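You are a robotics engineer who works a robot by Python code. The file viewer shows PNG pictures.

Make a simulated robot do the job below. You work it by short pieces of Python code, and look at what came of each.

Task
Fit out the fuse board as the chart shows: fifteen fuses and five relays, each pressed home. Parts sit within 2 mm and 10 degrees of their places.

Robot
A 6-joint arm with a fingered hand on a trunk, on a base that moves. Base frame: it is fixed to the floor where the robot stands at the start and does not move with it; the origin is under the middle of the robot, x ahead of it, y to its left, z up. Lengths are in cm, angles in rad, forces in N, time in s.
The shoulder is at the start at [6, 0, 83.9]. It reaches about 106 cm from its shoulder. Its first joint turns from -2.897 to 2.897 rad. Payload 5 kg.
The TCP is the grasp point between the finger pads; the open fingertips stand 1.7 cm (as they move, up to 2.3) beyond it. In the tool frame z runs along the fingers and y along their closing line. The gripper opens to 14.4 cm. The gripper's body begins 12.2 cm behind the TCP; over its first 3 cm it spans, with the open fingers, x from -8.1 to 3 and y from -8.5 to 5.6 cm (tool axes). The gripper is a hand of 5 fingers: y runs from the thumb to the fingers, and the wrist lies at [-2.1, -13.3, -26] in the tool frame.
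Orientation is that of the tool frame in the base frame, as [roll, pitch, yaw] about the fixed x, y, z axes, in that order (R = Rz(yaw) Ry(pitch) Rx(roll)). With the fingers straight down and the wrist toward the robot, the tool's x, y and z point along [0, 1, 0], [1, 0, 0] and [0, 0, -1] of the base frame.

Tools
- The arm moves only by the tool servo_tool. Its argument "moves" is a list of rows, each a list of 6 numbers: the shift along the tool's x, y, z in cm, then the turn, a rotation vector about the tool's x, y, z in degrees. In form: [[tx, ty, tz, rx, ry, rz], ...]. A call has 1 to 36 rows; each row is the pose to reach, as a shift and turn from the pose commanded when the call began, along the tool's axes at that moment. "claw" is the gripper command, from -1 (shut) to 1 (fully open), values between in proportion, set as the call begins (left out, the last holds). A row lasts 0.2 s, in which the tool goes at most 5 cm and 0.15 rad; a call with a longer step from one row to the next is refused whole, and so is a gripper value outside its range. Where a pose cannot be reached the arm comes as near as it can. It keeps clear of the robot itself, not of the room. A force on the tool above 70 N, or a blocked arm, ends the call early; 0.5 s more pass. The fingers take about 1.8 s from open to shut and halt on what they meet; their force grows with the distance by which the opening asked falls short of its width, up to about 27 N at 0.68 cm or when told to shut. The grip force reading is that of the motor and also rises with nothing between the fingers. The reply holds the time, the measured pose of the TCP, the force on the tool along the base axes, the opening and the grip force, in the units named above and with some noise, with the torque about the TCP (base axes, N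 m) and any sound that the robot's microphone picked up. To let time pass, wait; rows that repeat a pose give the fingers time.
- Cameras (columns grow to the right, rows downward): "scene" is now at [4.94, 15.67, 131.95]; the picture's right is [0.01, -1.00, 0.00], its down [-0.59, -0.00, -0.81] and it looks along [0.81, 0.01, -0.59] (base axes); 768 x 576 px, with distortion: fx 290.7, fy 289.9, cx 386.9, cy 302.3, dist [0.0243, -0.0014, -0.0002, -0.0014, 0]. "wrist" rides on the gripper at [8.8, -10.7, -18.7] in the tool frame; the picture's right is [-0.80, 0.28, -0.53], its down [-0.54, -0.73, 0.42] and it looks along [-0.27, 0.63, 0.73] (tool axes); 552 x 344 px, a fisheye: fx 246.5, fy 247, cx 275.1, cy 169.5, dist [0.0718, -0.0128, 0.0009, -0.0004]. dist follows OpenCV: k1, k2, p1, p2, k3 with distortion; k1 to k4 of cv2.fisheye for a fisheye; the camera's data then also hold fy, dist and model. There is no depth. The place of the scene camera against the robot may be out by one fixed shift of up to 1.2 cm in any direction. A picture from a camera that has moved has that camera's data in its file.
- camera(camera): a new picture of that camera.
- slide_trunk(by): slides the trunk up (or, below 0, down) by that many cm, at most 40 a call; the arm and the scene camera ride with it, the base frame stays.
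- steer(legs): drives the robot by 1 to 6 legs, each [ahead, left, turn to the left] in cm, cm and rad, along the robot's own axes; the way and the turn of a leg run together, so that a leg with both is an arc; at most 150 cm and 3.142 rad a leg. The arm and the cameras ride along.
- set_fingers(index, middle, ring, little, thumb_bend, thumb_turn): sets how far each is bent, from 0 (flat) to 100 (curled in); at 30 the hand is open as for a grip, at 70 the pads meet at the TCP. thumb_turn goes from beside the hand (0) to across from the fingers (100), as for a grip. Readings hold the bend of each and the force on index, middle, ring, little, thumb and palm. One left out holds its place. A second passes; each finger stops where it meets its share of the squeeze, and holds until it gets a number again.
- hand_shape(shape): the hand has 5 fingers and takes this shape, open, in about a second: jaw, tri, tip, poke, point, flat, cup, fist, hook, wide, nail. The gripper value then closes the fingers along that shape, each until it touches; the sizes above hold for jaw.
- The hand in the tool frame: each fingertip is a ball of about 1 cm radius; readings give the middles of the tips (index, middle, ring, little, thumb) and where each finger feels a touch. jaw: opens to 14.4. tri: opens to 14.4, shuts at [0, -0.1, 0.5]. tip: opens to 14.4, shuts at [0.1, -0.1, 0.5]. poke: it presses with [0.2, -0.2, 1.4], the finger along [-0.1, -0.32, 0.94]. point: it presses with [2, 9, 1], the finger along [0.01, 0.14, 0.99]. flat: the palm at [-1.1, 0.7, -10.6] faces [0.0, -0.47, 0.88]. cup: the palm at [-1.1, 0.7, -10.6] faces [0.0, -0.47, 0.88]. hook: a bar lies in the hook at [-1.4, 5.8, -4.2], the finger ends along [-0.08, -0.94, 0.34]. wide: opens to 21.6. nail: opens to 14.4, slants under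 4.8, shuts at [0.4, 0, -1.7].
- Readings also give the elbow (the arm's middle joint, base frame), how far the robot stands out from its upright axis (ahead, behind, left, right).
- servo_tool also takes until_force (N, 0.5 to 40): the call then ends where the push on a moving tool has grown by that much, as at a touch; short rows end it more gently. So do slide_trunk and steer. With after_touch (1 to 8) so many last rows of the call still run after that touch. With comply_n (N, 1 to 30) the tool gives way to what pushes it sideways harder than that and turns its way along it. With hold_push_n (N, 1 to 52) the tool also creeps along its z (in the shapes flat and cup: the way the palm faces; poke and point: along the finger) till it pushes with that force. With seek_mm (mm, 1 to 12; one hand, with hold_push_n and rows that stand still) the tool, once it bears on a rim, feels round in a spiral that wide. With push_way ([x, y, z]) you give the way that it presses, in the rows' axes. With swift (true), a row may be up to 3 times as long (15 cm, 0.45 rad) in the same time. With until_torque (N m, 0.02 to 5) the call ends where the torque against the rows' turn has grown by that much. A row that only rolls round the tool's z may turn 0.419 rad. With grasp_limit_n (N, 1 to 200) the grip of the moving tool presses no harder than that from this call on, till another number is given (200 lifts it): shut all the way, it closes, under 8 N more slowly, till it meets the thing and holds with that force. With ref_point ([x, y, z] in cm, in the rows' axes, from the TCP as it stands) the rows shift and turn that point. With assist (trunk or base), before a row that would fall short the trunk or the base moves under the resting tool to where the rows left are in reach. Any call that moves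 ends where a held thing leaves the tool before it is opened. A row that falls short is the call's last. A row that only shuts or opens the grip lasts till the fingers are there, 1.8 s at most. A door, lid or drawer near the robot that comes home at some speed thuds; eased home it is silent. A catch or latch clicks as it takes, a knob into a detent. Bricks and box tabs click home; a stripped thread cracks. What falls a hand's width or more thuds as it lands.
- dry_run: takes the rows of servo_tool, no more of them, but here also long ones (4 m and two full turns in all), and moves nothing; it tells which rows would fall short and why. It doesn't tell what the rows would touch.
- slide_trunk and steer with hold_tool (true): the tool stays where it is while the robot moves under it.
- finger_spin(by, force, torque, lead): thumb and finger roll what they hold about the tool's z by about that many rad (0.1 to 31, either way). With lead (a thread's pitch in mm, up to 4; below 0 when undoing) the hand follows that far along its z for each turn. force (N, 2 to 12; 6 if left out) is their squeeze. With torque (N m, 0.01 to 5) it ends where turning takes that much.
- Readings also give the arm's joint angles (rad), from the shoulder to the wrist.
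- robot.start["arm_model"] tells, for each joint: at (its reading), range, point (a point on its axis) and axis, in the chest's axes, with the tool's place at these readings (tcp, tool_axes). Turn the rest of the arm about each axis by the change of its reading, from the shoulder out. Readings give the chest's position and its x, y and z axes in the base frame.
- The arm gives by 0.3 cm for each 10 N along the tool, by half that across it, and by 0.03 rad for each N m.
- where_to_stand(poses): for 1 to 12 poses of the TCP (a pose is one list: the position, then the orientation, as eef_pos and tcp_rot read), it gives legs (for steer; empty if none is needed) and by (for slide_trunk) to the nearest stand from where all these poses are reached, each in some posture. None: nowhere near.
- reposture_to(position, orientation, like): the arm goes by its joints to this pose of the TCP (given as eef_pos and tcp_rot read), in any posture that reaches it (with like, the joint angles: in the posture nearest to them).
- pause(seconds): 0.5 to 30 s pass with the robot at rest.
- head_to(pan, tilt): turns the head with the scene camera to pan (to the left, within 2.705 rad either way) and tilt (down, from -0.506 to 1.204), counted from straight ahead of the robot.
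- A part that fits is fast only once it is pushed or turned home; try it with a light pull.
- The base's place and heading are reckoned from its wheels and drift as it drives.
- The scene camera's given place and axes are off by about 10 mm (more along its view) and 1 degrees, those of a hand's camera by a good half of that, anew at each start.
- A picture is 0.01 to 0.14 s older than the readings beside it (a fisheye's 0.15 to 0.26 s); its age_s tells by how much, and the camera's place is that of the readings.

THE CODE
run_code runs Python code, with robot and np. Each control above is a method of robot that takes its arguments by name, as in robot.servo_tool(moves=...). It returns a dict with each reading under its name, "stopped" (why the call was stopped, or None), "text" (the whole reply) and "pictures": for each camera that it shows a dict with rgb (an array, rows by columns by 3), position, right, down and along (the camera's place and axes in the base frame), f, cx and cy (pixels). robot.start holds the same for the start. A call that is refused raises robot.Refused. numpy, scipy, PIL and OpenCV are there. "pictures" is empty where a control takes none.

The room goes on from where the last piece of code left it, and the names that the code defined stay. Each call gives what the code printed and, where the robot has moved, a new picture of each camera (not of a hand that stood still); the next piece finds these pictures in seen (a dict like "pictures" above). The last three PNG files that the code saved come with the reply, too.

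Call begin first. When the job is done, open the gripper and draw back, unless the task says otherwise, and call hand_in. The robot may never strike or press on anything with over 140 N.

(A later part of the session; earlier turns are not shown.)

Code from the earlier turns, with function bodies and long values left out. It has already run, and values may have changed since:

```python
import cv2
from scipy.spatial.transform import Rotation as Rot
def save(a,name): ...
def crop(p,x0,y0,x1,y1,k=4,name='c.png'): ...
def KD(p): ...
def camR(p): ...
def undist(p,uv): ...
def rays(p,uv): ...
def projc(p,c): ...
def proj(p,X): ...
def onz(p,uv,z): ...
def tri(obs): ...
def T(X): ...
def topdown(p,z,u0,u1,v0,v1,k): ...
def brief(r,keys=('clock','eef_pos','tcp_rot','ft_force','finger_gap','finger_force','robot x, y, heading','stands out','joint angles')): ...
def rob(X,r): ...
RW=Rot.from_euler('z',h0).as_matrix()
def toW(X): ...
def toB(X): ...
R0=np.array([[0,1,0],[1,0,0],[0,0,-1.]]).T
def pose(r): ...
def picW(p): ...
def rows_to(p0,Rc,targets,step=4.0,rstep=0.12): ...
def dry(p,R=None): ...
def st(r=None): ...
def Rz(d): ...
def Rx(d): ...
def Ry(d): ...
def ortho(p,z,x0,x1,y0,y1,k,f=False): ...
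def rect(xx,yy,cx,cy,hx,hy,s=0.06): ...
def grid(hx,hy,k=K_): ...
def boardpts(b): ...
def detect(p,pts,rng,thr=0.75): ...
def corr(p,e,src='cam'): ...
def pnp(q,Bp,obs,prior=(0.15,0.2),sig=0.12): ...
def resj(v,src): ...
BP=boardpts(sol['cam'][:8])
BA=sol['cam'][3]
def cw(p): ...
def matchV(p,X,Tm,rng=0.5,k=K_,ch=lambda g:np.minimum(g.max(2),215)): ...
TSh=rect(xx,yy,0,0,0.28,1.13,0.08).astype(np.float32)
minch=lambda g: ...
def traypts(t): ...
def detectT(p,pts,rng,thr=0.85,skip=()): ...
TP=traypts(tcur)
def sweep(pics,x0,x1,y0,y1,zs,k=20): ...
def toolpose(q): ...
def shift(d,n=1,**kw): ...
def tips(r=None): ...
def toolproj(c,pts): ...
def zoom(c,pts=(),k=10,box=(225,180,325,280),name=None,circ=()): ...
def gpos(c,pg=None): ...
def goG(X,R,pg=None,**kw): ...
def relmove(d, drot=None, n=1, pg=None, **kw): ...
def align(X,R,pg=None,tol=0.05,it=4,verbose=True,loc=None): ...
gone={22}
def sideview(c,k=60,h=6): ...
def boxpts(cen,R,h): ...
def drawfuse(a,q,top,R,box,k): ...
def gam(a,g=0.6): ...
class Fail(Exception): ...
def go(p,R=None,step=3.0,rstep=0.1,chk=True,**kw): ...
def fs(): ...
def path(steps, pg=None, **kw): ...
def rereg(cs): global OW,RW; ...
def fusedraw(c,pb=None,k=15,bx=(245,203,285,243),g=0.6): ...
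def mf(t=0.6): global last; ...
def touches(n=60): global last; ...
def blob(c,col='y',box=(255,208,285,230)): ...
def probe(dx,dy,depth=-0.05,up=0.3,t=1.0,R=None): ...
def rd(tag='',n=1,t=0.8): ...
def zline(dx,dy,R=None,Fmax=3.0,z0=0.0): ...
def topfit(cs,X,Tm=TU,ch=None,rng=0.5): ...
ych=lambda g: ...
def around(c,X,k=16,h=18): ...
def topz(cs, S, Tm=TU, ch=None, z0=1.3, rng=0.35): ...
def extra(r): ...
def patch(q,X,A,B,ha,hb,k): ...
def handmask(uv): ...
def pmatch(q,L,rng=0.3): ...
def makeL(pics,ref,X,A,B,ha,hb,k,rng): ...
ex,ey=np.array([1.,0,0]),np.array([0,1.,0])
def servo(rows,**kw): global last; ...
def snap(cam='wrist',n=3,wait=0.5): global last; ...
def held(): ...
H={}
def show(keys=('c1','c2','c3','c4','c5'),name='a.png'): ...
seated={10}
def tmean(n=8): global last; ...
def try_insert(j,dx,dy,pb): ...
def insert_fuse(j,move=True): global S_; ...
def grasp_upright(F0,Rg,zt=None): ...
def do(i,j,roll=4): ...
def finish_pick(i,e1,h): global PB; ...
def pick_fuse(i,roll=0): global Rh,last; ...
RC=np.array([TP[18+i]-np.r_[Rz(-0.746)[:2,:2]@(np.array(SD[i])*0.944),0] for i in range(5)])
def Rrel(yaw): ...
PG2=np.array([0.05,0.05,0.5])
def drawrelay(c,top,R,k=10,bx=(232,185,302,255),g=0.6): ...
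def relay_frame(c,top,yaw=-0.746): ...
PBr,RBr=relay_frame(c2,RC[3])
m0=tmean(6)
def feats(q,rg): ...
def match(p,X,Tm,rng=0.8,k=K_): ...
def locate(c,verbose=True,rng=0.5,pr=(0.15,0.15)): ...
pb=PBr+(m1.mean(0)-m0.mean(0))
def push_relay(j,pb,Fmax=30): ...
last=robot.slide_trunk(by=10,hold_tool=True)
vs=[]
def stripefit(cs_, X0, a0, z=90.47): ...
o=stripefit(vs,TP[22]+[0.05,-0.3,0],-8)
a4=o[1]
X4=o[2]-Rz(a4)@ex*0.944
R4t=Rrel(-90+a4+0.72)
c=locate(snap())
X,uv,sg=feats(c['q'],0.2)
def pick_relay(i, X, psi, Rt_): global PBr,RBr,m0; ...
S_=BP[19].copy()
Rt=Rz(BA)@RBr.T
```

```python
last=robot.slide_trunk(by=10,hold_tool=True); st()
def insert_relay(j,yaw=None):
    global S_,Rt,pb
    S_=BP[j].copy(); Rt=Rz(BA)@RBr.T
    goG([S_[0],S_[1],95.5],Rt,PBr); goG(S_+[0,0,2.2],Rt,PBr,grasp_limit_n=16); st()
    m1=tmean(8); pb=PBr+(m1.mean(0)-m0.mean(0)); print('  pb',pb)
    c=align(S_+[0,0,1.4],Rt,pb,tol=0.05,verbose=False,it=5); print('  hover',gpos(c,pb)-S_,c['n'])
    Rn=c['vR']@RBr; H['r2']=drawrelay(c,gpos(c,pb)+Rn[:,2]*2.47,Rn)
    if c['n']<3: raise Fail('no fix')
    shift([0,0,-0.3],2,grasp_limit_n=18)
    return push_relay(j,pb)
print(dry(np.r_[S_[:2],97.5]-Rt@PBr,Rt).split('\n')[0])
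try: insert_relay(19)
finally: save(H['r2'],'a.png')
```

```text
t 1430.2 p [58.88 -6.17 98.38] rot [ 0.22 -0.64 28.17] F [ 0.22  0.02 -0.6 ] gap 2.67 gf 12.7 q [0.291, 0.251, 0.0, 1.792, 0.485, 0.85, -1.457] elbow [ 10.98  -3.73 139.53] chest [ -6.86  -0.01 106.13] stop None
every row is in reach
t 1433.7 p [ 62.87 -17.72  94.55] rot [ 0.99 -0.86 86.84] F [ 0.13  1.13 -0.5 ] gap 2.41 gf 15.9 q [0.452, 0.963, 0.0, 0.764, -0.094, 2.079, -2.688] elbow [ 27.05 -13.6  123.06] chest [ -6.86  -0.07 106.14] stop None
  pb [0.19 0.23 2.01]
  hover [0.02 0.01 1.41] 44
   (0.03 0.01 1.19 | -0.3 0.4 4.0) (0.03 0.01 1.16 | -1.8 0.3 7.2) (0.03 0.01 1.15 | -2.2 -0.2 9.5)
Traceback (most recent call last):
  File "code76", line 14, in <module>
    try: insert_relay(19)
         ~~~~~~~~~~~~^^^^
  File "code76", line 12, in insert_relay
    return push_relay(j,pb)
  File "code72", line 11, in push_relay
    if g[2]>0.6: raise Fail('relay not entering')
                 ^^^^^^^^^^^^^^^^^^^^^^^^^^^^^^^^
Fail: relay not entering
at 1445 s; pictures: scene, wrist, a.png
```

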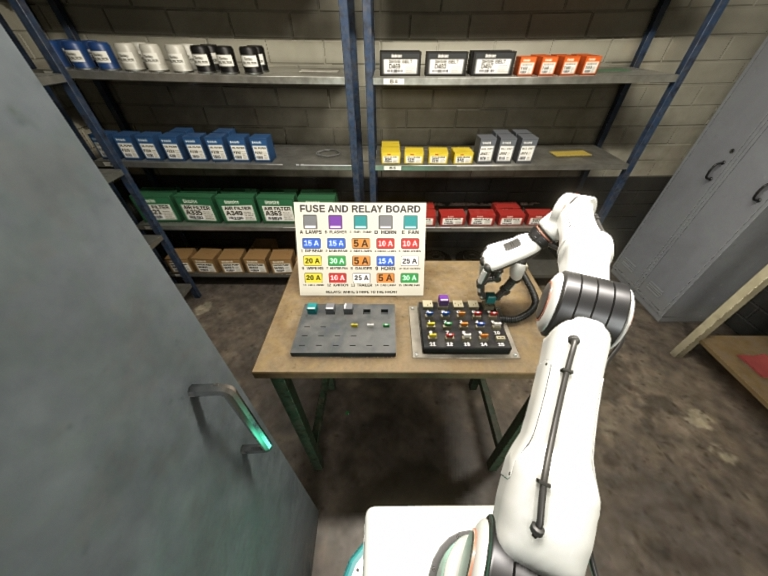

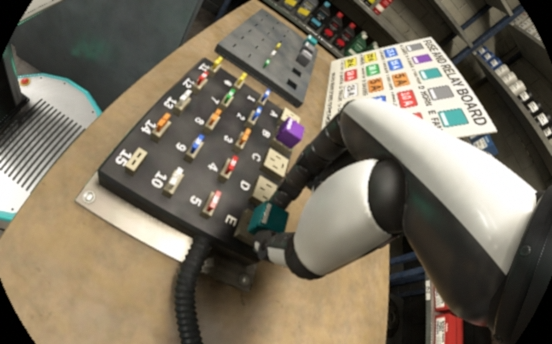

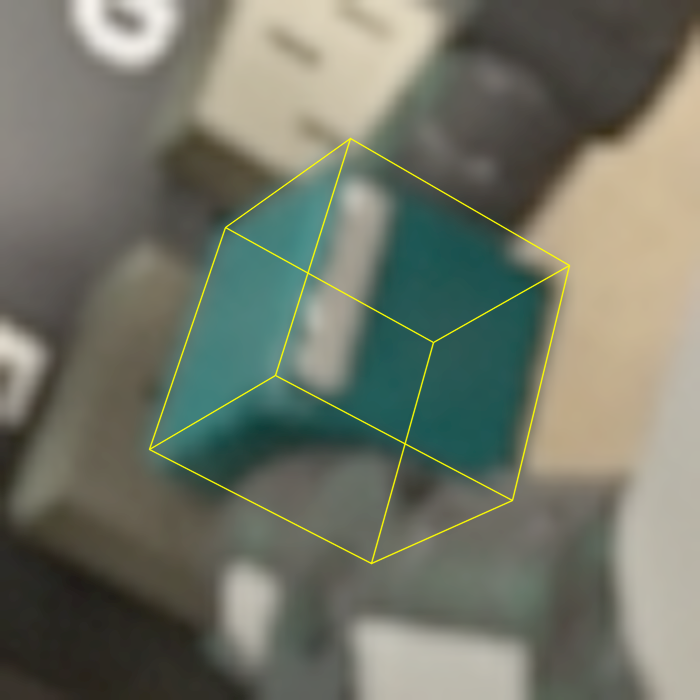

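```python
def retry_relay(j,dpb,lift=1.0):
    global pb
    shift([0,0,lift],3); pb=pb+np.array(dpb)
    c=align(S_+[0,0,1.45],Rt,pb,tol=0.05,verbose=False,it=5); print('  hover',gpos(c,pb)-S_,c['n'],tmean(4).round(2).tolist())
    Rn=c['vR']@RBr; H['r2']=drawrelay(c,gpos(c,pb)+Rn[:,2]*2.47,Rn)
    shift([0,0,-0.2],2); return push_relay(j,pb)
try: retry_relay(19,[0,-0.21,0])
finally: save(H['r2'],'a.png')
```

```text
hover [0.03 0.   1.45] 40 [[-0.02, 1.5, 0.52], [0.0, -1.32, 0.37]]
   (0.08 0.02 1.23 | 0.0 -1.0 3.9) (0.10 0.01 1.19 | -0.6 -0.5 7.1) (0.12 0.01 1.16 | -1.2 -0.6 11.1)
Traceback (most recent call last):
  File "code77", line 8, in <module>
    try: retry_relay(19,[0,-0.21,0])
         ~~~~~~~~~~~^^^^^^^^^^^^^^^^
  File "code77", line 7, in retry_relay
    shift([0,0,-0.2],2); return push_relay(j,pb)
                                ~~~~~~~~~~^^^^^^
  File "code72", line 11, in push_relay
    if g[2]>0.6: raise Fail('relay not entering')
                 ^^^^^^^^^^^^^^^^^^^^^^^^^^^^^^^^
Fail: relay not entering
at 1454 s; pictures: scene, wrist, a.png
```

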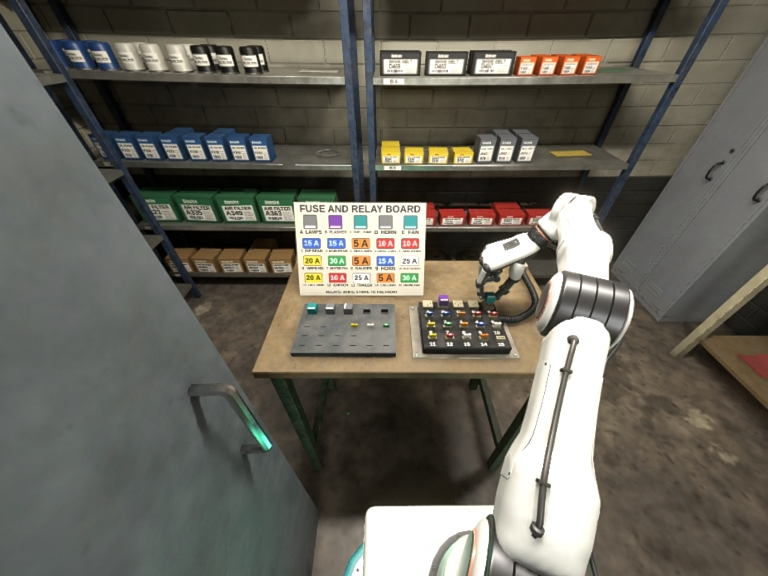

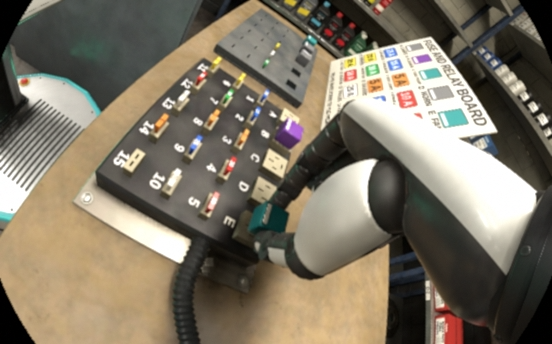

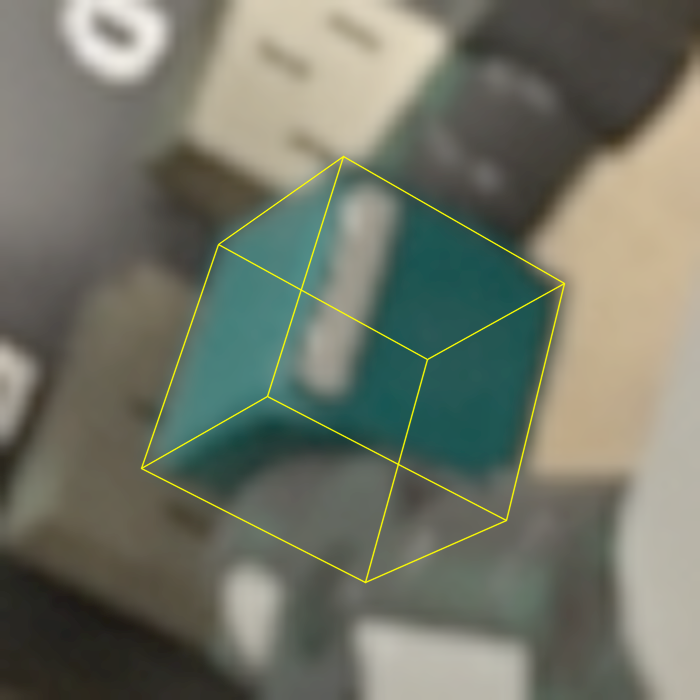

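```python
tq=[]
for i in range(16): last=robot.pause(seconds=0.5); tq.append(np.r_[np.array(last['wrist_torque'])@RW,np.array(last['mean force'])@RW])
print(np.mean(tq,0).round(3).tolist(), last['finger forces'],last['touch'])
shift([0,0,0.9],3)
def search_relay(j,offs):
    for dx,dy in offs:
        c=align(S_+[dx,dy,1.45],Rt,pb,tol=0.04,verbose=False,it=5); log=[]; tot=0
        for k in range(5):
            d=0.3 if k==0 else 0.18
            shift([0,0,-d]); tot+=d; c=locate(snap(n=1),False); F=np.array(last['mean force'])@RW; g=gpos(c,pb)-S_
            log.append('(%.2f %.2f %.2f | %.1f %.1f %.1f)'%(*g,*F))
            if F[2]>5 or g[2]<0.9: break
        print('  try',dx,dy,' '.join(log))
        if g[2]<0.98: return push_relay(j,pb)
        shift([0,0,tot],2)
    raise Fail('socket not found')
pb=np.array([0.13,0.1,pb[2]])
search_relay(19,[(-0.08,0),(-0.2,0),(-0.1,-0.15),(-0.1,0.15),(0.1,0)])
```

```text
[0.028, 0.025, 0.001, -1.475, -0.512, 11.043] [17.3, 0.0, 0.0, 0.1, 17.8, 0.0] [[-0.03, 1.43, 0.48], None, None, None, [0.05, -1.26, 0.35]]
  try -0.08 0 (-0.09 0.03 1.20 | -0.1 -0.9 -0.2) (-0.18 0.01 1.04 | -0.1 -2.2 1.5) (-0.09 0.01 0.96 | -0.6 -2.5 3.3) (-0.08 0.01 0.87 | -0.3 -3.1 4.8)
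   HEARD snap
   (-0.07 -0.02 0.78 | -0.6 -1.7 7.1) (-0.08 -0.02 0.62 | -0.2 -1.3 9.6) (-0.04 -0.04 0.58 | -0.9 -1.5 12.4) (-0.09 -0.04 0.52 | -0.2 -1.2 14.3) (-0.05 -0.03 0.40 | -0.4 -1.6 16.6) (-0.09 -0.06 0.36 | 0.3 -0.4 18.8) (-0.07 -0.09 -0.00 | -2.0 -0.7 17.2)
   pull [-0.07 -0.14  0.1 ] [-0.26  3.41 -1.53]
    t 1485.7 G [ 62.68 -17.65  92.17] F [0.49 0.5  0.31] gap 3.7 gf 0.1 ff 0.0 0.0 touch None None tips [0.01, 2.87, 0.58] [0.05, -2.93, 0.39]  []
socket E snap
at 1487 s; pictures: scene, wrist
```

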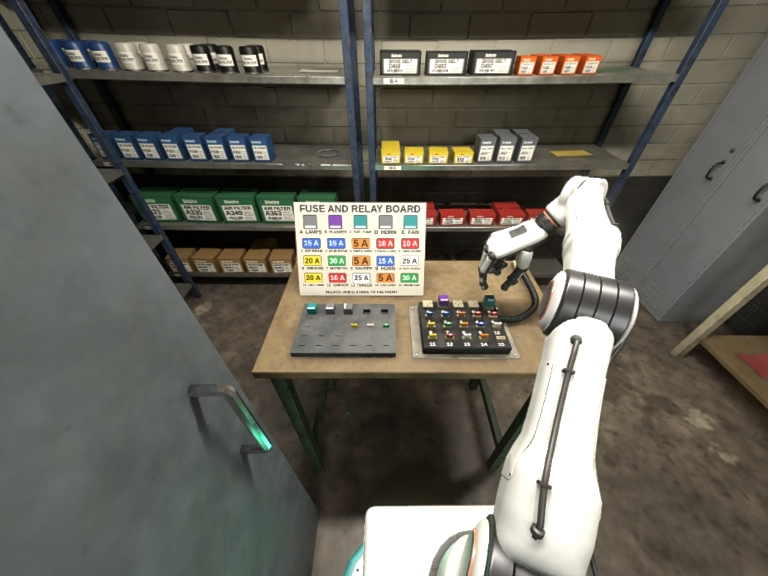

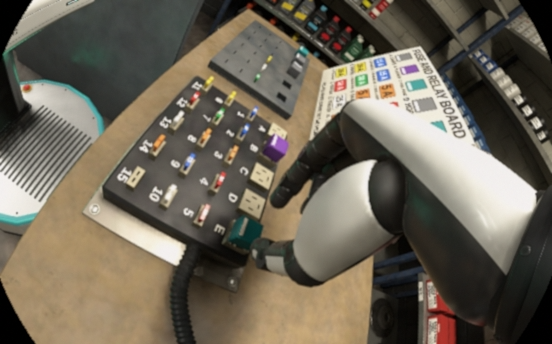

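```python
p,R=pose(last); go(p+[0,0,1.5],R); goG([59,-6,99],Rrel(30),PG2); goG([59,8,99],Rrel(0),PG2)
last=robot.slide_trunk(by=-8,hold_tool=True); st()
def insert_relay(j):
    global S_,Rt,pb
    S_=BP[j].copy(); Rt=Rz(BA)@RBr.T
    goG([S_[0],S_[1],95.5],Rt,PBr); goG(S_+[0,0,2.2],Rt,PBr,grasp_limit_n=17)
    m1=tmean(8); pb=PBr+(m1.mean(0)-m0.mean(0))*[1,1,0]; print('  pb',pb,'touch',m1.mean(0))
    c=locate(snap(n=2),False); Rn=c['vR']@RBr; H['r2']=drawrelay(c,gpos(c,pb)+Rn[:,2]*2.47,Rn)
    if c['n']<3: raise Fail('no fix')
    return search_relay(j,[(0,0),(-0.13,0),(0.13,0),(0,-0.14),(0,0.14),(-0.13,-0.13),(0.13,0.13),(-0.13,0.13),(0.13,-0.13)])
X=RC[1]; goG([X[0],X[1],96],Rrel(0),PG2,claw=-0.5); goG([X[0],X[1],92.6],Rrel(0),PG2)
try:
    pick_relay(19,X,180-0.746,Rrel(0)); insert_relay(15)
finally: save(np.hstack([H['r1'],H['r2']]),'a.png')
```

```text
t 1494.0 p [58.87  7.83 99.55] rot [-0.19 -1.18 -1.51] F [ 1.08 -0.54 -0.4 ] gap 3.72 gf 0.1 q [-0.133, 0.056, 0.0, 1.805, -0.356, 0.73, 0.066] elbow [  5.01   1.1  133.44] chest [-6.89 -0.03 98.25] stop None
    t 1506.3 G [62.59 31.49 89.57] F [0.16 0.26 0.05] gap 2.25 gf 12.1 ff 11.0 11.0 touch [0.1, 1.46, 0.62] [-0.04, -1.38, 0.42] tips [0.05, 2.13, 0.56] [0.05, -2.26, 0.41]  []
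  vis [62.46 31.41 90.06] [-0.   -1.14 -1.65] vis-read [-0.04  0.02 -0.02] n 19 res 0.38
stripe 0.7197992 178.254 [0.   0.16 0.  ] [[-0.01, 1.32, 0.5], [0.0, -1.52, 0.39]]
PBr [ 0.02 -0.03  2.06]
    t 1513.5 G [62.51 31.55 97.18] F [-0.13 -0.06 -0.1 ] gap 2.33 gf 11.9 ff 11.9 12.0 touch [0.06, 1.26, 0.47] [-0.03, -1.53, 0.4] tips [0.05, 2.13, 0.56] [0.05, -2.26, 0.41]  []
  pb [0.02 0.06 2.06] touch [-0.   -0.01  0.52]
  try 0 0 (-0.03 0.01 1.15 | -0.4 -0.3 -0.4) (-0.02 -0.02 1.01 | 1.7 0.1 0.8) (-0.01 0.01 0.93 | 1.1 -0.1 2.3) (0.01 0.03 0.84 | 0.0 -0.3 3.5)
   HEARD snap
   (0.02 -0.02 0.77 | -0.1 -0.1 5.7) (0.00 0.02 0.65 | 0.7 -0.4 8.1) (0.03 -0.03 0.56 | -0.6 0.1 10.7) (0.03 -0.03 0.51 | -0.8 -0.3 11.9) (0.02 -0.06 0.44 | -0.7 -0.0 14.8) (0.02 -0.04 0.39 | -0.6 -0.2 16.9) (0.02 -0.00 -0.01 | 0.5 -0.1 14.5)
   pull [-0.05 -0.    0.08] [ 4.69  1.5  -2.06]
    t 1545.5 G [63.13  1.32 92.42] F [ 0.68 -0.22  0.09] gap 3.64 gf 0.0 ff 0.0 0.1 touch None None tips [0.03, 2.76, 0.61] [0.02, -2.92, 0.43]  []
socket A snap
at 1547 s; pictures: scene, wrist, a.png
```

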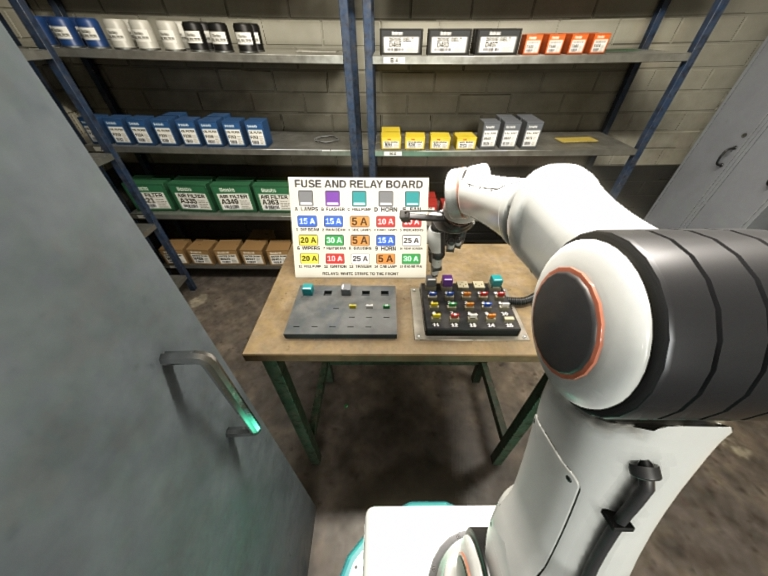

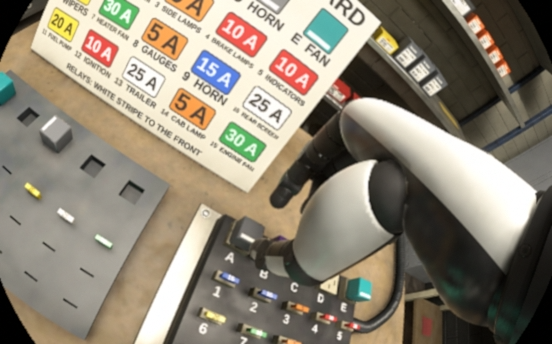

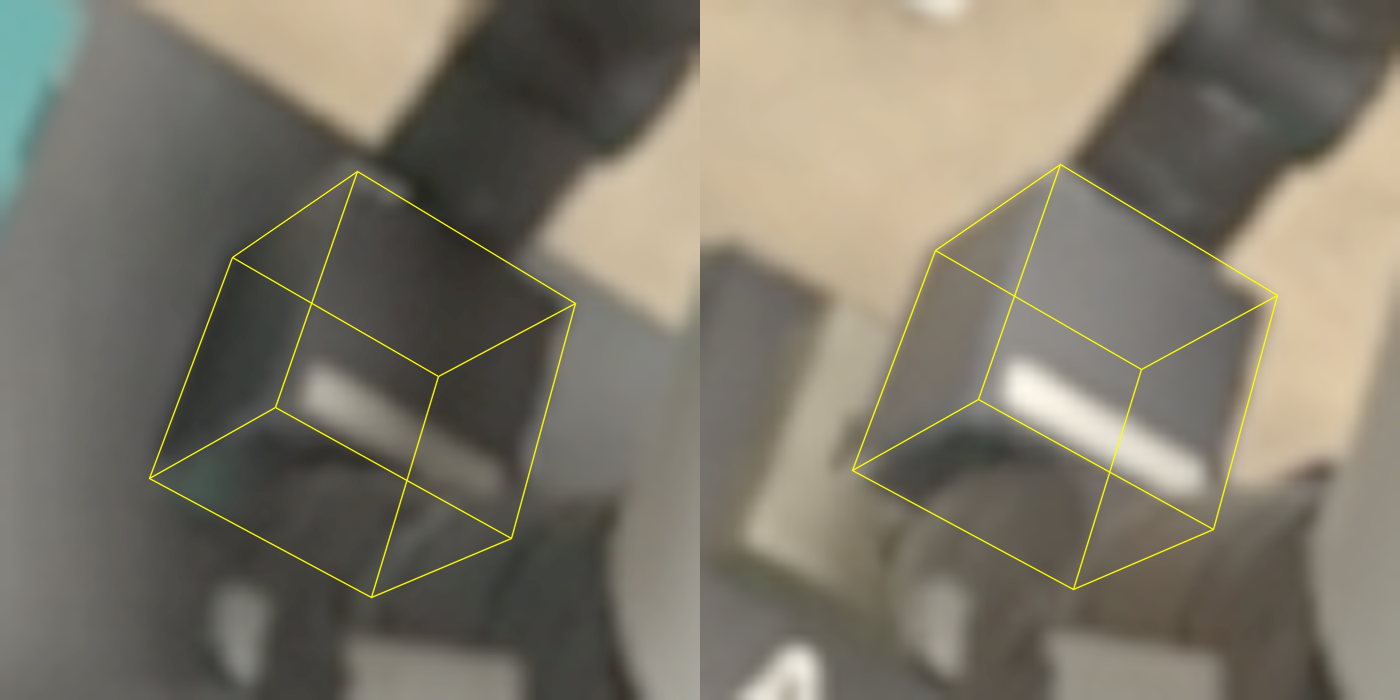

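```python
p,R=pose(last); go(p+[0,0,1.0],R); goG([59,16,98],Rrel(-45),PG2,claw=-0.5)
X=RC[2]; t=dry([X[0],X[1],97.5],Rrel(-90)).split('\n')[0]; print(t)
if 'every row' not in t:
    last=robot.slide_trunk(by=6,hold_tool=True); print(dry([X[0],X[1],98.5],Rrel(-90)).split('\n')[0])
goG([X[0],X[1],96],Rrel(-90),PG2); goG([X[0],X[1],92.6],Rrel(-90),PG2); st()
try:
    pick_relay(20,X,90-0.746,Rrel(-90))
    goG([59,14,96],Rrel(-45),PBr); goG([59,0,96],Rrel(0),PBr)
    insert_relay(18)
finally: save(np.hstack([H['r1'],H['r2']]),'a.png')
```

```text
would fall short: row 3 (row 3: joint 5 at its end (1 is at the shoulder); short by 0.4 cm and 0.035 rad; the last pose is in reach with the trunk moved by 5.0 cm; with assist the robot looks for a place from which the rows are in reach)
every row is in reach
t 1554.4 p [62.4  25.97 93.18] rot [ -0.85  -0.65 -91.76] F [-0.02  0.22  0.2 ] gap 3.64 gf 0.0 q [-0.572, 1.014, 0.0, 0.658, -1.417, 2.335, 1.26] elbow [ 26.14  17.23 119.71] chest [ -6.94   0.16 104.03] stop None
    t 1561.7 G [62.36 25.85 89.61] F [0.02 0.14 0.13] gap 2.48 gf 12.4 ff 10.8 10.8 touch [0.11, 1.24, 0.51] [0.01, -1.45, 0.36] tips [0.16, 1.94, 0.5] [0.0, -2.38, 0.42]  []
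  vis [62.36 25.9  90.09] [ -0.78  -0.82 -91.73] vis-read [ 0.09 -0.05 -0.04] n 19 res 0.33
stripe 0.84196484 89.254 [-0.02  0.08  0.  ] [[0.08, 1.3, 0.48], [-0.02, -1.49, 0.39]]
PBr [0.04 0.02 2.09]
    t 1569.2 G [62.37 25.89 97.23] F [ 0.35  0.07 -0.1 ] gap 2.48 gf 12.1 ff 10.7 10.7 touch [0.02, 1.27, 0.55] [0.04, -1.57, 0.44] tips [0.16, 1.94, 0.5] [0.0, -2.38, 0.42]  []
  pb [0.02 0.12 2.09] touch [0.01 0.   0.5 ]
  try 0 0 (0.05 0.03 1.10 | 0.1 -0.3 -0.1) (0.05 -0.02 0.92 | 1.4 -0.4 1.2) (0.05 0.02 0.86 | 1.3 -0.8 2.3)
   HEARD snap
   (0.07 -0.02 0.78 | 0.7 -0.9 5.2) (0.09 -0.05 0.69 | -0.2 -1.0 6.9) (0.11 -0.08 0.56 | -0.6 0.0 9.1) (0.12 -0.10 0.50 | -1.3 -0.4 11.0) (0.14 -0.06 0.42 | -1.3 -1.0 14.3) (0.13 -0.15 0.36 | -1.5 -0.4 15.9) (0.11 -0.10 0.07 | -0.8 -0.0 15.1)
   pull [ 0.03 -0.02  0.05] [ 3.78 -0.54 -3.76]
    t 1601.1 G [ 62.89 -12.93  92.23] F [ 0.29  0.14 -0.15] gap 3.47 gf 0.0 ff 0.1 0.0 touch None None tips [0.01, 2.81, 0.62] [0.01, -2.91, 0.32]  []
socket D snap
at 1602 s; pictures: scene, wrist, a.png
```

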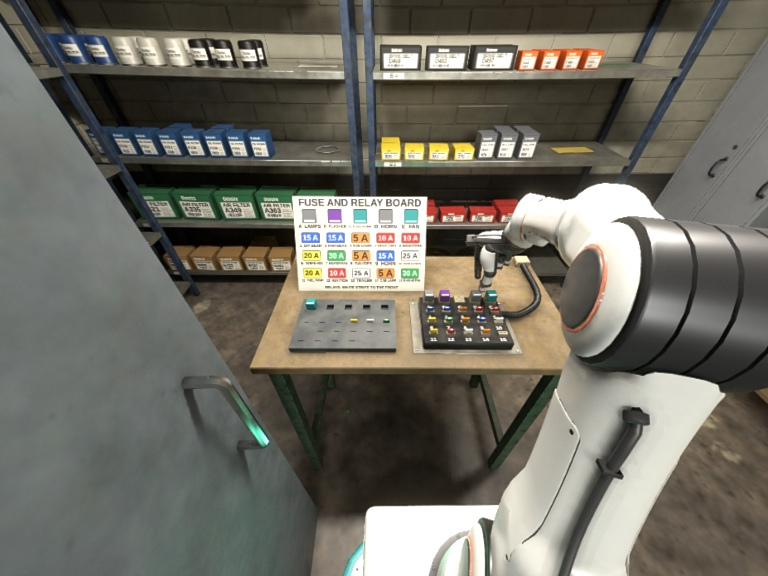

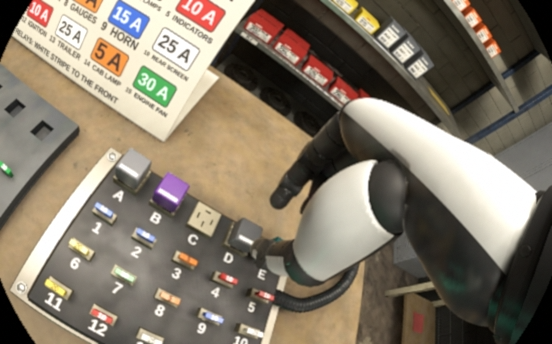

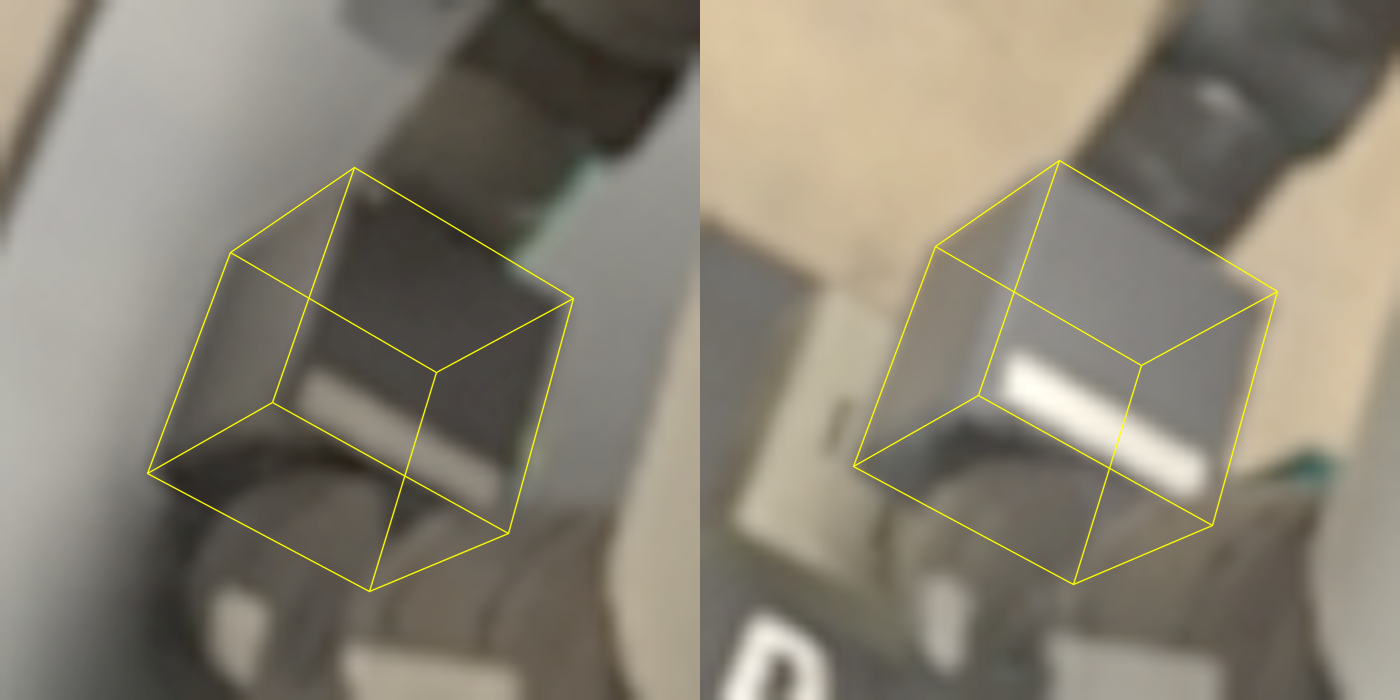

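```python
p,R=pose(last); go(p+[0,0,1.0],R); last=robot.slide_trunk(by=-10,hold_tool=True)
X=RC[0]; goG([X[0],X[1],97.5],Rrel(0),PG2,claw=-0.5); goG([X[0],X[1],92.6],Rrel(0),PG2); st()
try:
    pick_relay(18,X,180-0.746,Rrel(0))
    insert_relay(17)
finally: save(np.hstack([H['r1'],H['r2']]),'a.png')
goG([60,-18,102],Rrel(0),PG2); c=locate(snap(n=4)); save(ortho(c['q'],91.8,45,67,-22,6,45),'b.png'); print(sorted(seated))
```

```text
t 1610.6 p [62.46 36.92 92.87] rot [ 0.27 -1.18 -1.63] F [-0.52 -0.22  0.7 ] gap 3.47 gf 0.0 q [-0.616, 0.475, 0.0, 1.319, -0.777, 0.993, 0.627] elbow [ 15.12  11.39 123.91] chest [-6.98  0.21 94.2 ] stop None
    t 1618.7 G [62.66 37.08 89.78] F [ 0.06 -0.19  0.02] gap 1.96 gf 11.7 ff 12.8 12.8 touch [0.17, 1.33, 0.58] [-0.02, -1.46, 0.53] tips [0.11, 2.08, 0.61] [-0.01, -2.39, 0.47]  []
Traceback (most recent call last):
  File "code81", line 5, in <module>
    pick_relay(18,X,180-0.746,Rrel(0))
    ~~~~~~~~~~^^^^^^^^^^^^^^^^^^^^^^^^
  File "code75", line 11, in pick_relay
    if not held() or not 2.1<last['finger_gap']<2.9: raise Fail('no grip')
                                                     ^^^^^^^^^^^^^^^^^^^^^
Fail: no grip
at 1619 s; pictures: scene, wrist, a.png
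```

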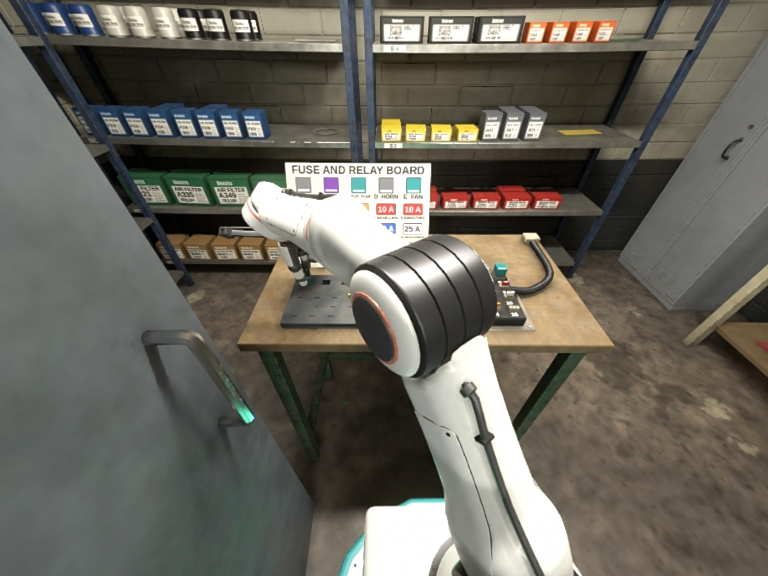

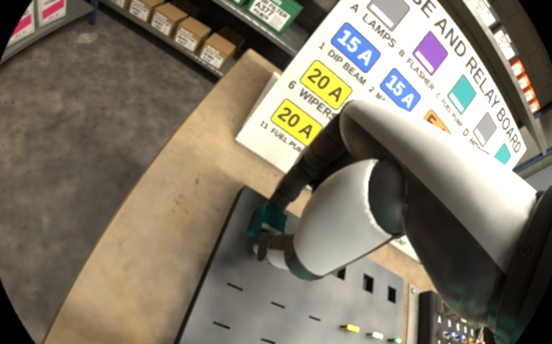

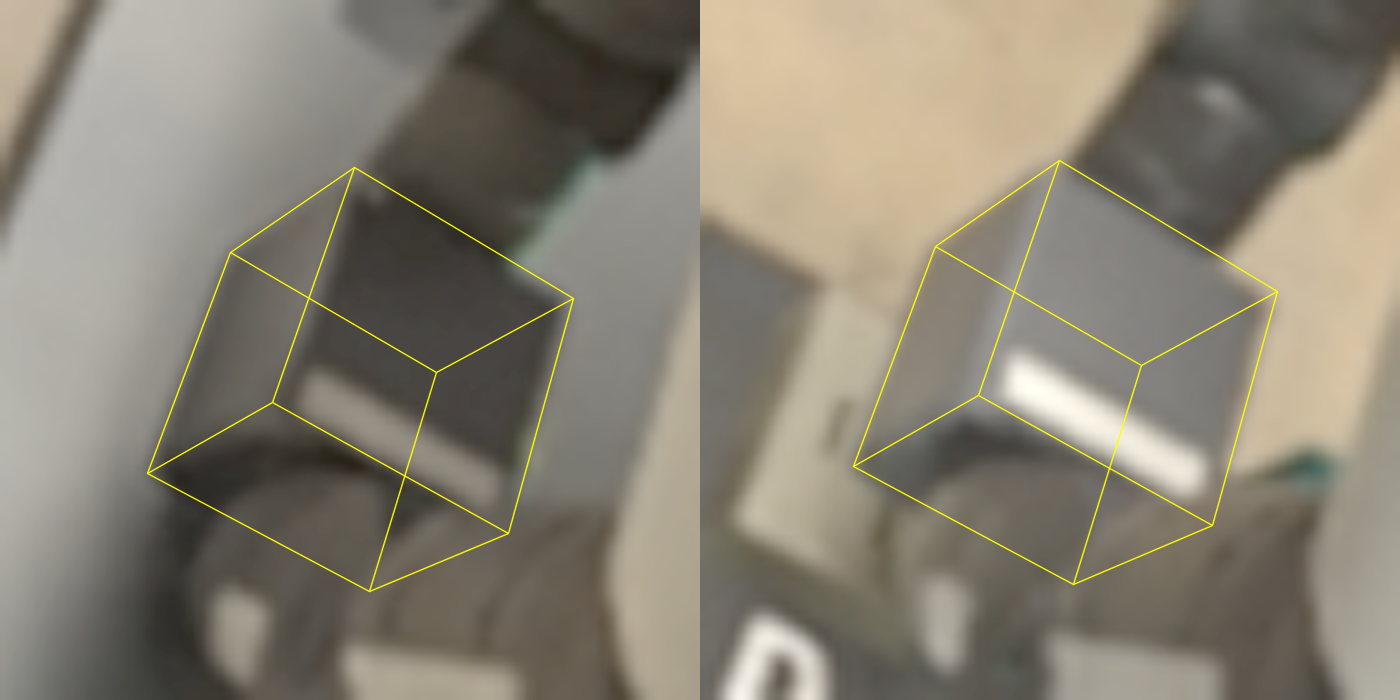

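```python
m0=tmean(8); c2=locate(snap()); PBr,RBr=relay_frame(c2,X,-0.746); print(PBr,m0.round(2).tolist()); H['r1']=drawrelay(c2,X,Rz(-0.746))
shift([0,0,1.5],5); gone.add(18); shift([0,0,6],5); fs()
try: insert_relay(17)
finally: save(np.hstack([H['r1'],H['r2']]),'a.png')
goG([60,-18,102],Rrel(0),PG2); c=locate(snap(n=4)); save(ortho(c['q'],91.8,45,67,-22,6,45),'b.png'); print(sorted(seated))
```

```text
vis [62.5  37.01 90.14] [-0.45 -1.06 -1.73] vis-read [-0.08  0.02 -0.16] n 7 res 0.35
[0.03 0.01 2.14] [[0.12, 1.3, 0.61], [0.05, -1.49, 0.51]]
    t 1626.2 G [62.58 37.04 97.27] F [-0.04 -0.09  0.6 ] gap 2.0 gf 12.1 ff 13.2 13.3 touch [0.19, 1.31, 0.61] [0.01, -1.41, 0.55] tips [0.11, 2.08, 0.61] [0.1, -2.31, 0.46]  []
  pb [0.   0.01 2.14] touch [ 0.07 -0.09  0.56]
  try 0 0 (0.00 -0.01 1.19 | 0.0 0.6 -0.3) (0.02 0.01 1.15 | -0.4 0.1 2.7) (0.04 0.02 1.14 | -0.9 -0.2 5.0)
  try -0.13 0 (-0.12 0.05 1.17 | -0.1 -0.2 -0.1) (-0.11 0.06 1.14 | -0.6 -0.2 3.6) (-0.10 0.02 1.13 | -0.2 1.1 5.3)
  try 0.13 0 (0.14 -0.00 1.19 | -0.3 -0.2 -0.3) (0.14 -0.08 1.15 | -0.1 0.4 2.6) (0.15 -0.08 1.12 | -0.5 -0.2 5.2)
  try 0 -0.14 (-0.00 -0.16 1.10 | 0.1 0.5 -0.4) (0.02 -0.14 0.99 | 0.5 0.3 1.0) (0.02 -0.13 0.91 | 0.2 -0.1 2.4) (0.03 -0.12 0.82 | 0.3 -0.5 4.5)
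   HEARD snap
   (0.03 -0.14 0.72 | -0.2 -0.2 6.5) (0.03 -0.14 0.63 | 0.0 -0.4 7.5) (0.04 -0.15 0.54 | -1.0 -0.3 10.9) (0.05 -0.16 0.49 | -1.3 -0.1 12.6) (0.04 -0.17 0.43 | -1.1 -0.2 14.4) (0.05 -0.24 0.35 | -2.0 0.6 17.2) (0.02 -0.17 -0.01 | 0.4 1.1 15.4)
   pull [-0.02 -0.12  0.05] [ 4.21 -0.05 -2.13]
    t 1680.5 G [63.08 -8.39 92.35] F [0.45 0.26 0.1 ] gap 3.43 gf 0.0 ff 0.0 0.0 touch None None tips [0.0, 2.89, 0.55] [-0.02, -2.95, 0.37]  []
socket C snap
  vis [ 60.16 -18.12 102.53] [ 0.29 -1.1  -2.02] vis-read [ 0.03 -0.03 -0.01] n 33 res 0.35
[0, 1, 2, 3, 4, 5, 6, 7, 8, 9, 10, 11, 12, 13, 15, 16, 17, 18, 19]
at 1684 s; pictures: scene, wrist, a.png, b.png
```

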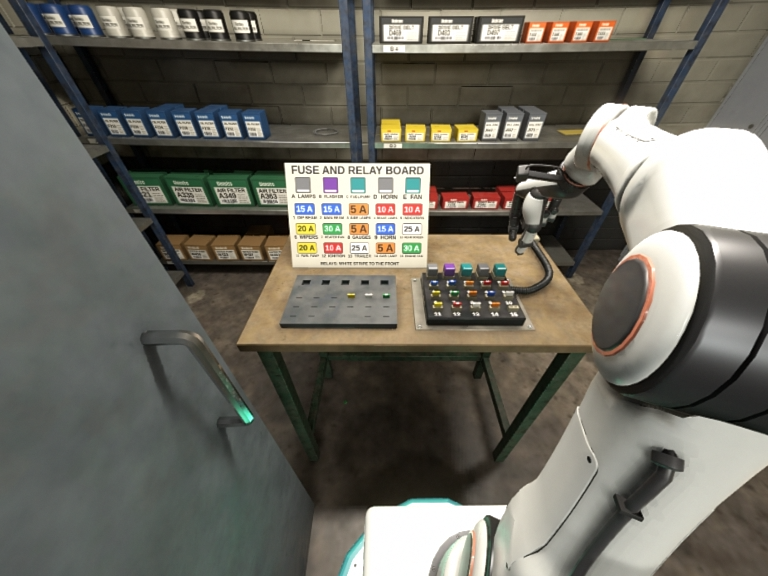

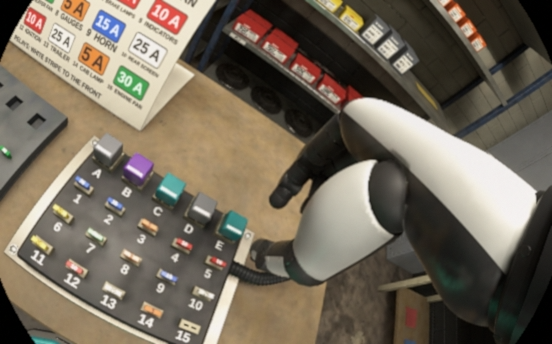

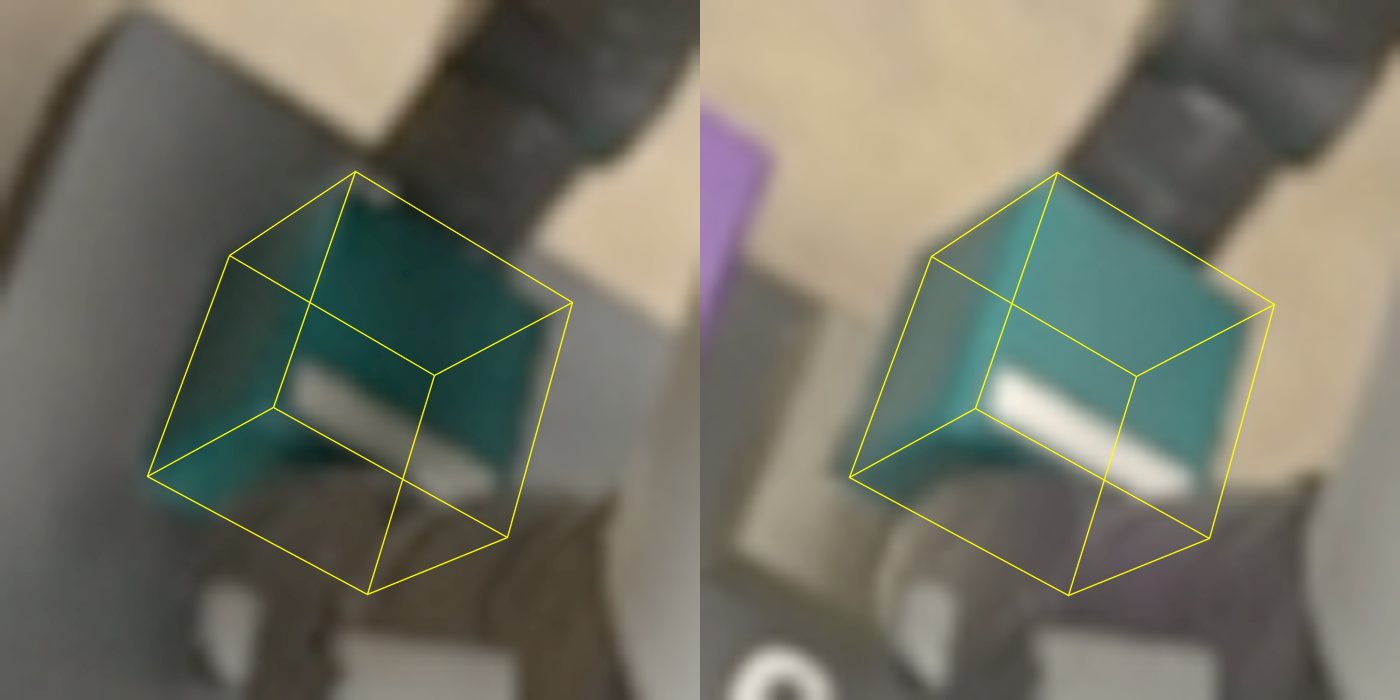

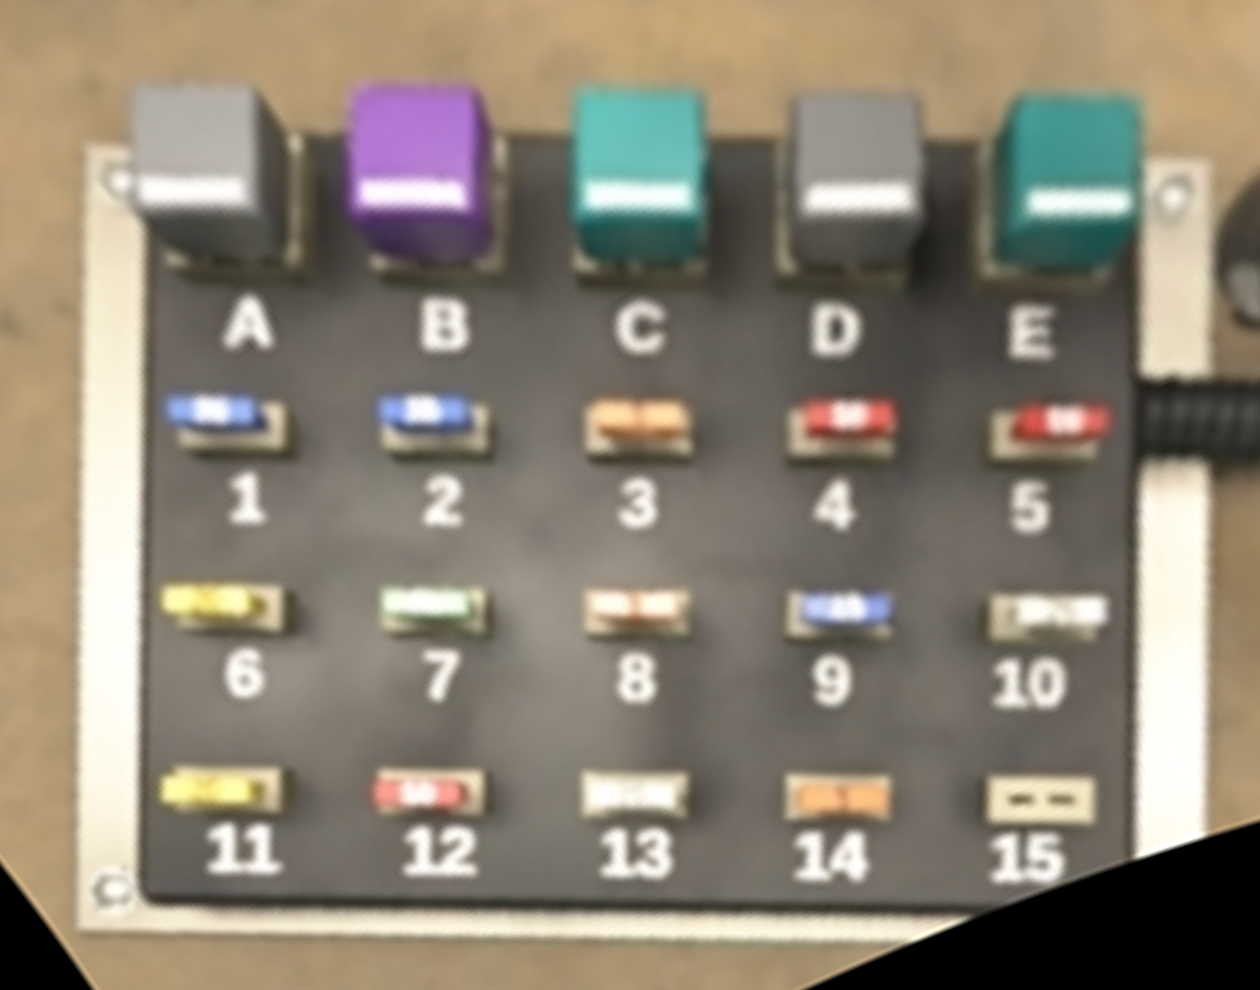

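```python
go([47,-8,102],Rz(15)@R0,claw=-0.7)
last=robot.head_to(pan=2.7,tilt=0.9); b1=snap('scene',1); last=robot.head_to(pan=0.1,tilt=0.85); S5=snap('scene',3)
save(b1['rgb'],'a.png')
print(onz(b1,[(384,300),(384,400),(384,200)],0))
```

```text
[[-123.82   66.12    0.  ]
 [ -67.44   39.86    0.  ]
 [-222.73  112.29    0.  ]]
at 1692 s; pictures: scene, wrist, a.png
```

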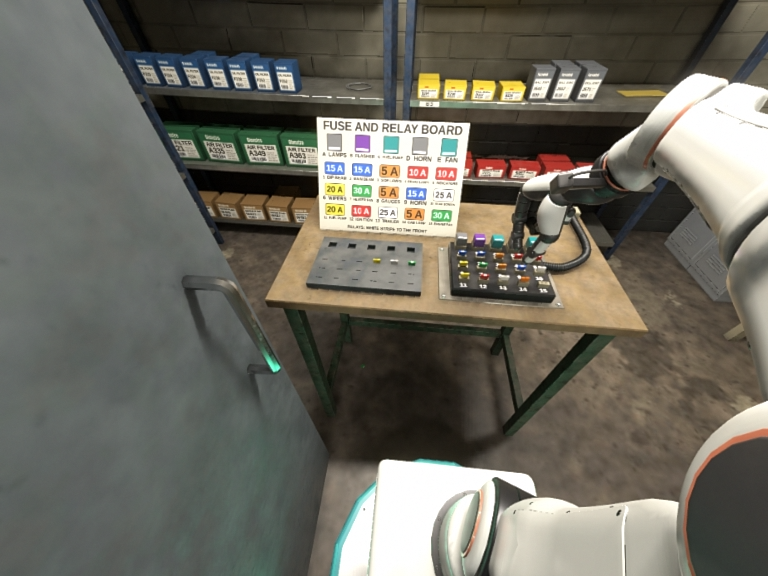

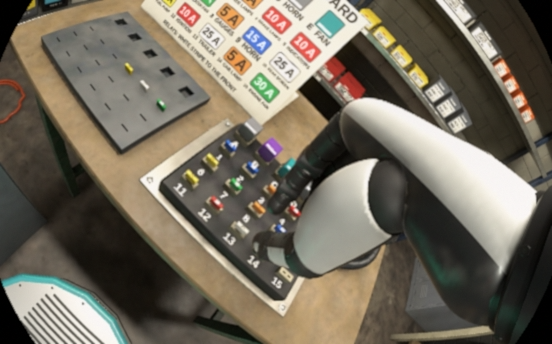

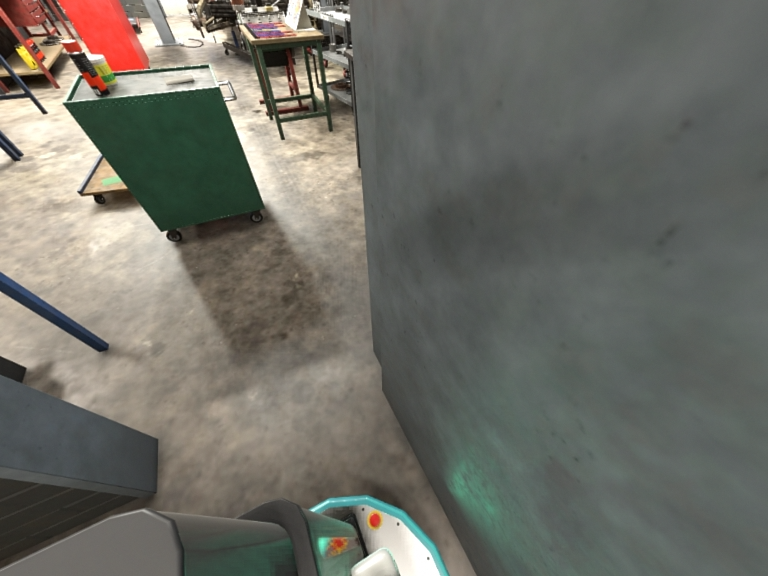

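```python
print(onz(b1,[(158,438),(153,497),(383,392),(470,565)],0))
last=robot.steer(legs=[[-25,0,0]]); st()
last=robot.slide_trunk(by=-33); st(); print(last['trunk travel left (down, up)'],last['stands out'])
last=robot.head_to(pan=0.1,tilt=0.6); S6=snap('scene',4)
crop(gam(S6['rgb']),250,200,570,460,5,'a.png');
```

```text
[[-95.37 -56.82   0.  ]
 [-72.13 -58.05   0.  ]
 [-71.23  41.09   0.  ]
 [ -1.57  42.77   0.  ]]
t 1693.7 p [ 21.5   -7.97 101.81] rot [-0.07  0.08 14.99] F [ 0.26  0.65 -1.1 ] gap 1.99 gf 0.0 q [0.367, -0.202, 0.0, 1.913, 0.159, 1.096, -1.107] elbow [-29.03   1.44 129.88] chest [-32.17   0.03  94.43] stop None
t 1698.3 p [21.5  -7.93 68.98] rot [-0.18  0.07 14.99] F [-0.13  0.48 -0.5 ] gap 1.99 gf 0.1 q [0.367, -0.202, 0.0, 1.913, 0.157, 1.098, -1.107] elbow [-29.12   1.42  96.91] chest [-32.16   0.08  61.34] stop None
[-2.3, 56.7] [60.3, 31.9, 31.9, 31.9]
at 1700 s; pictures: scene, wrist, a.png
```

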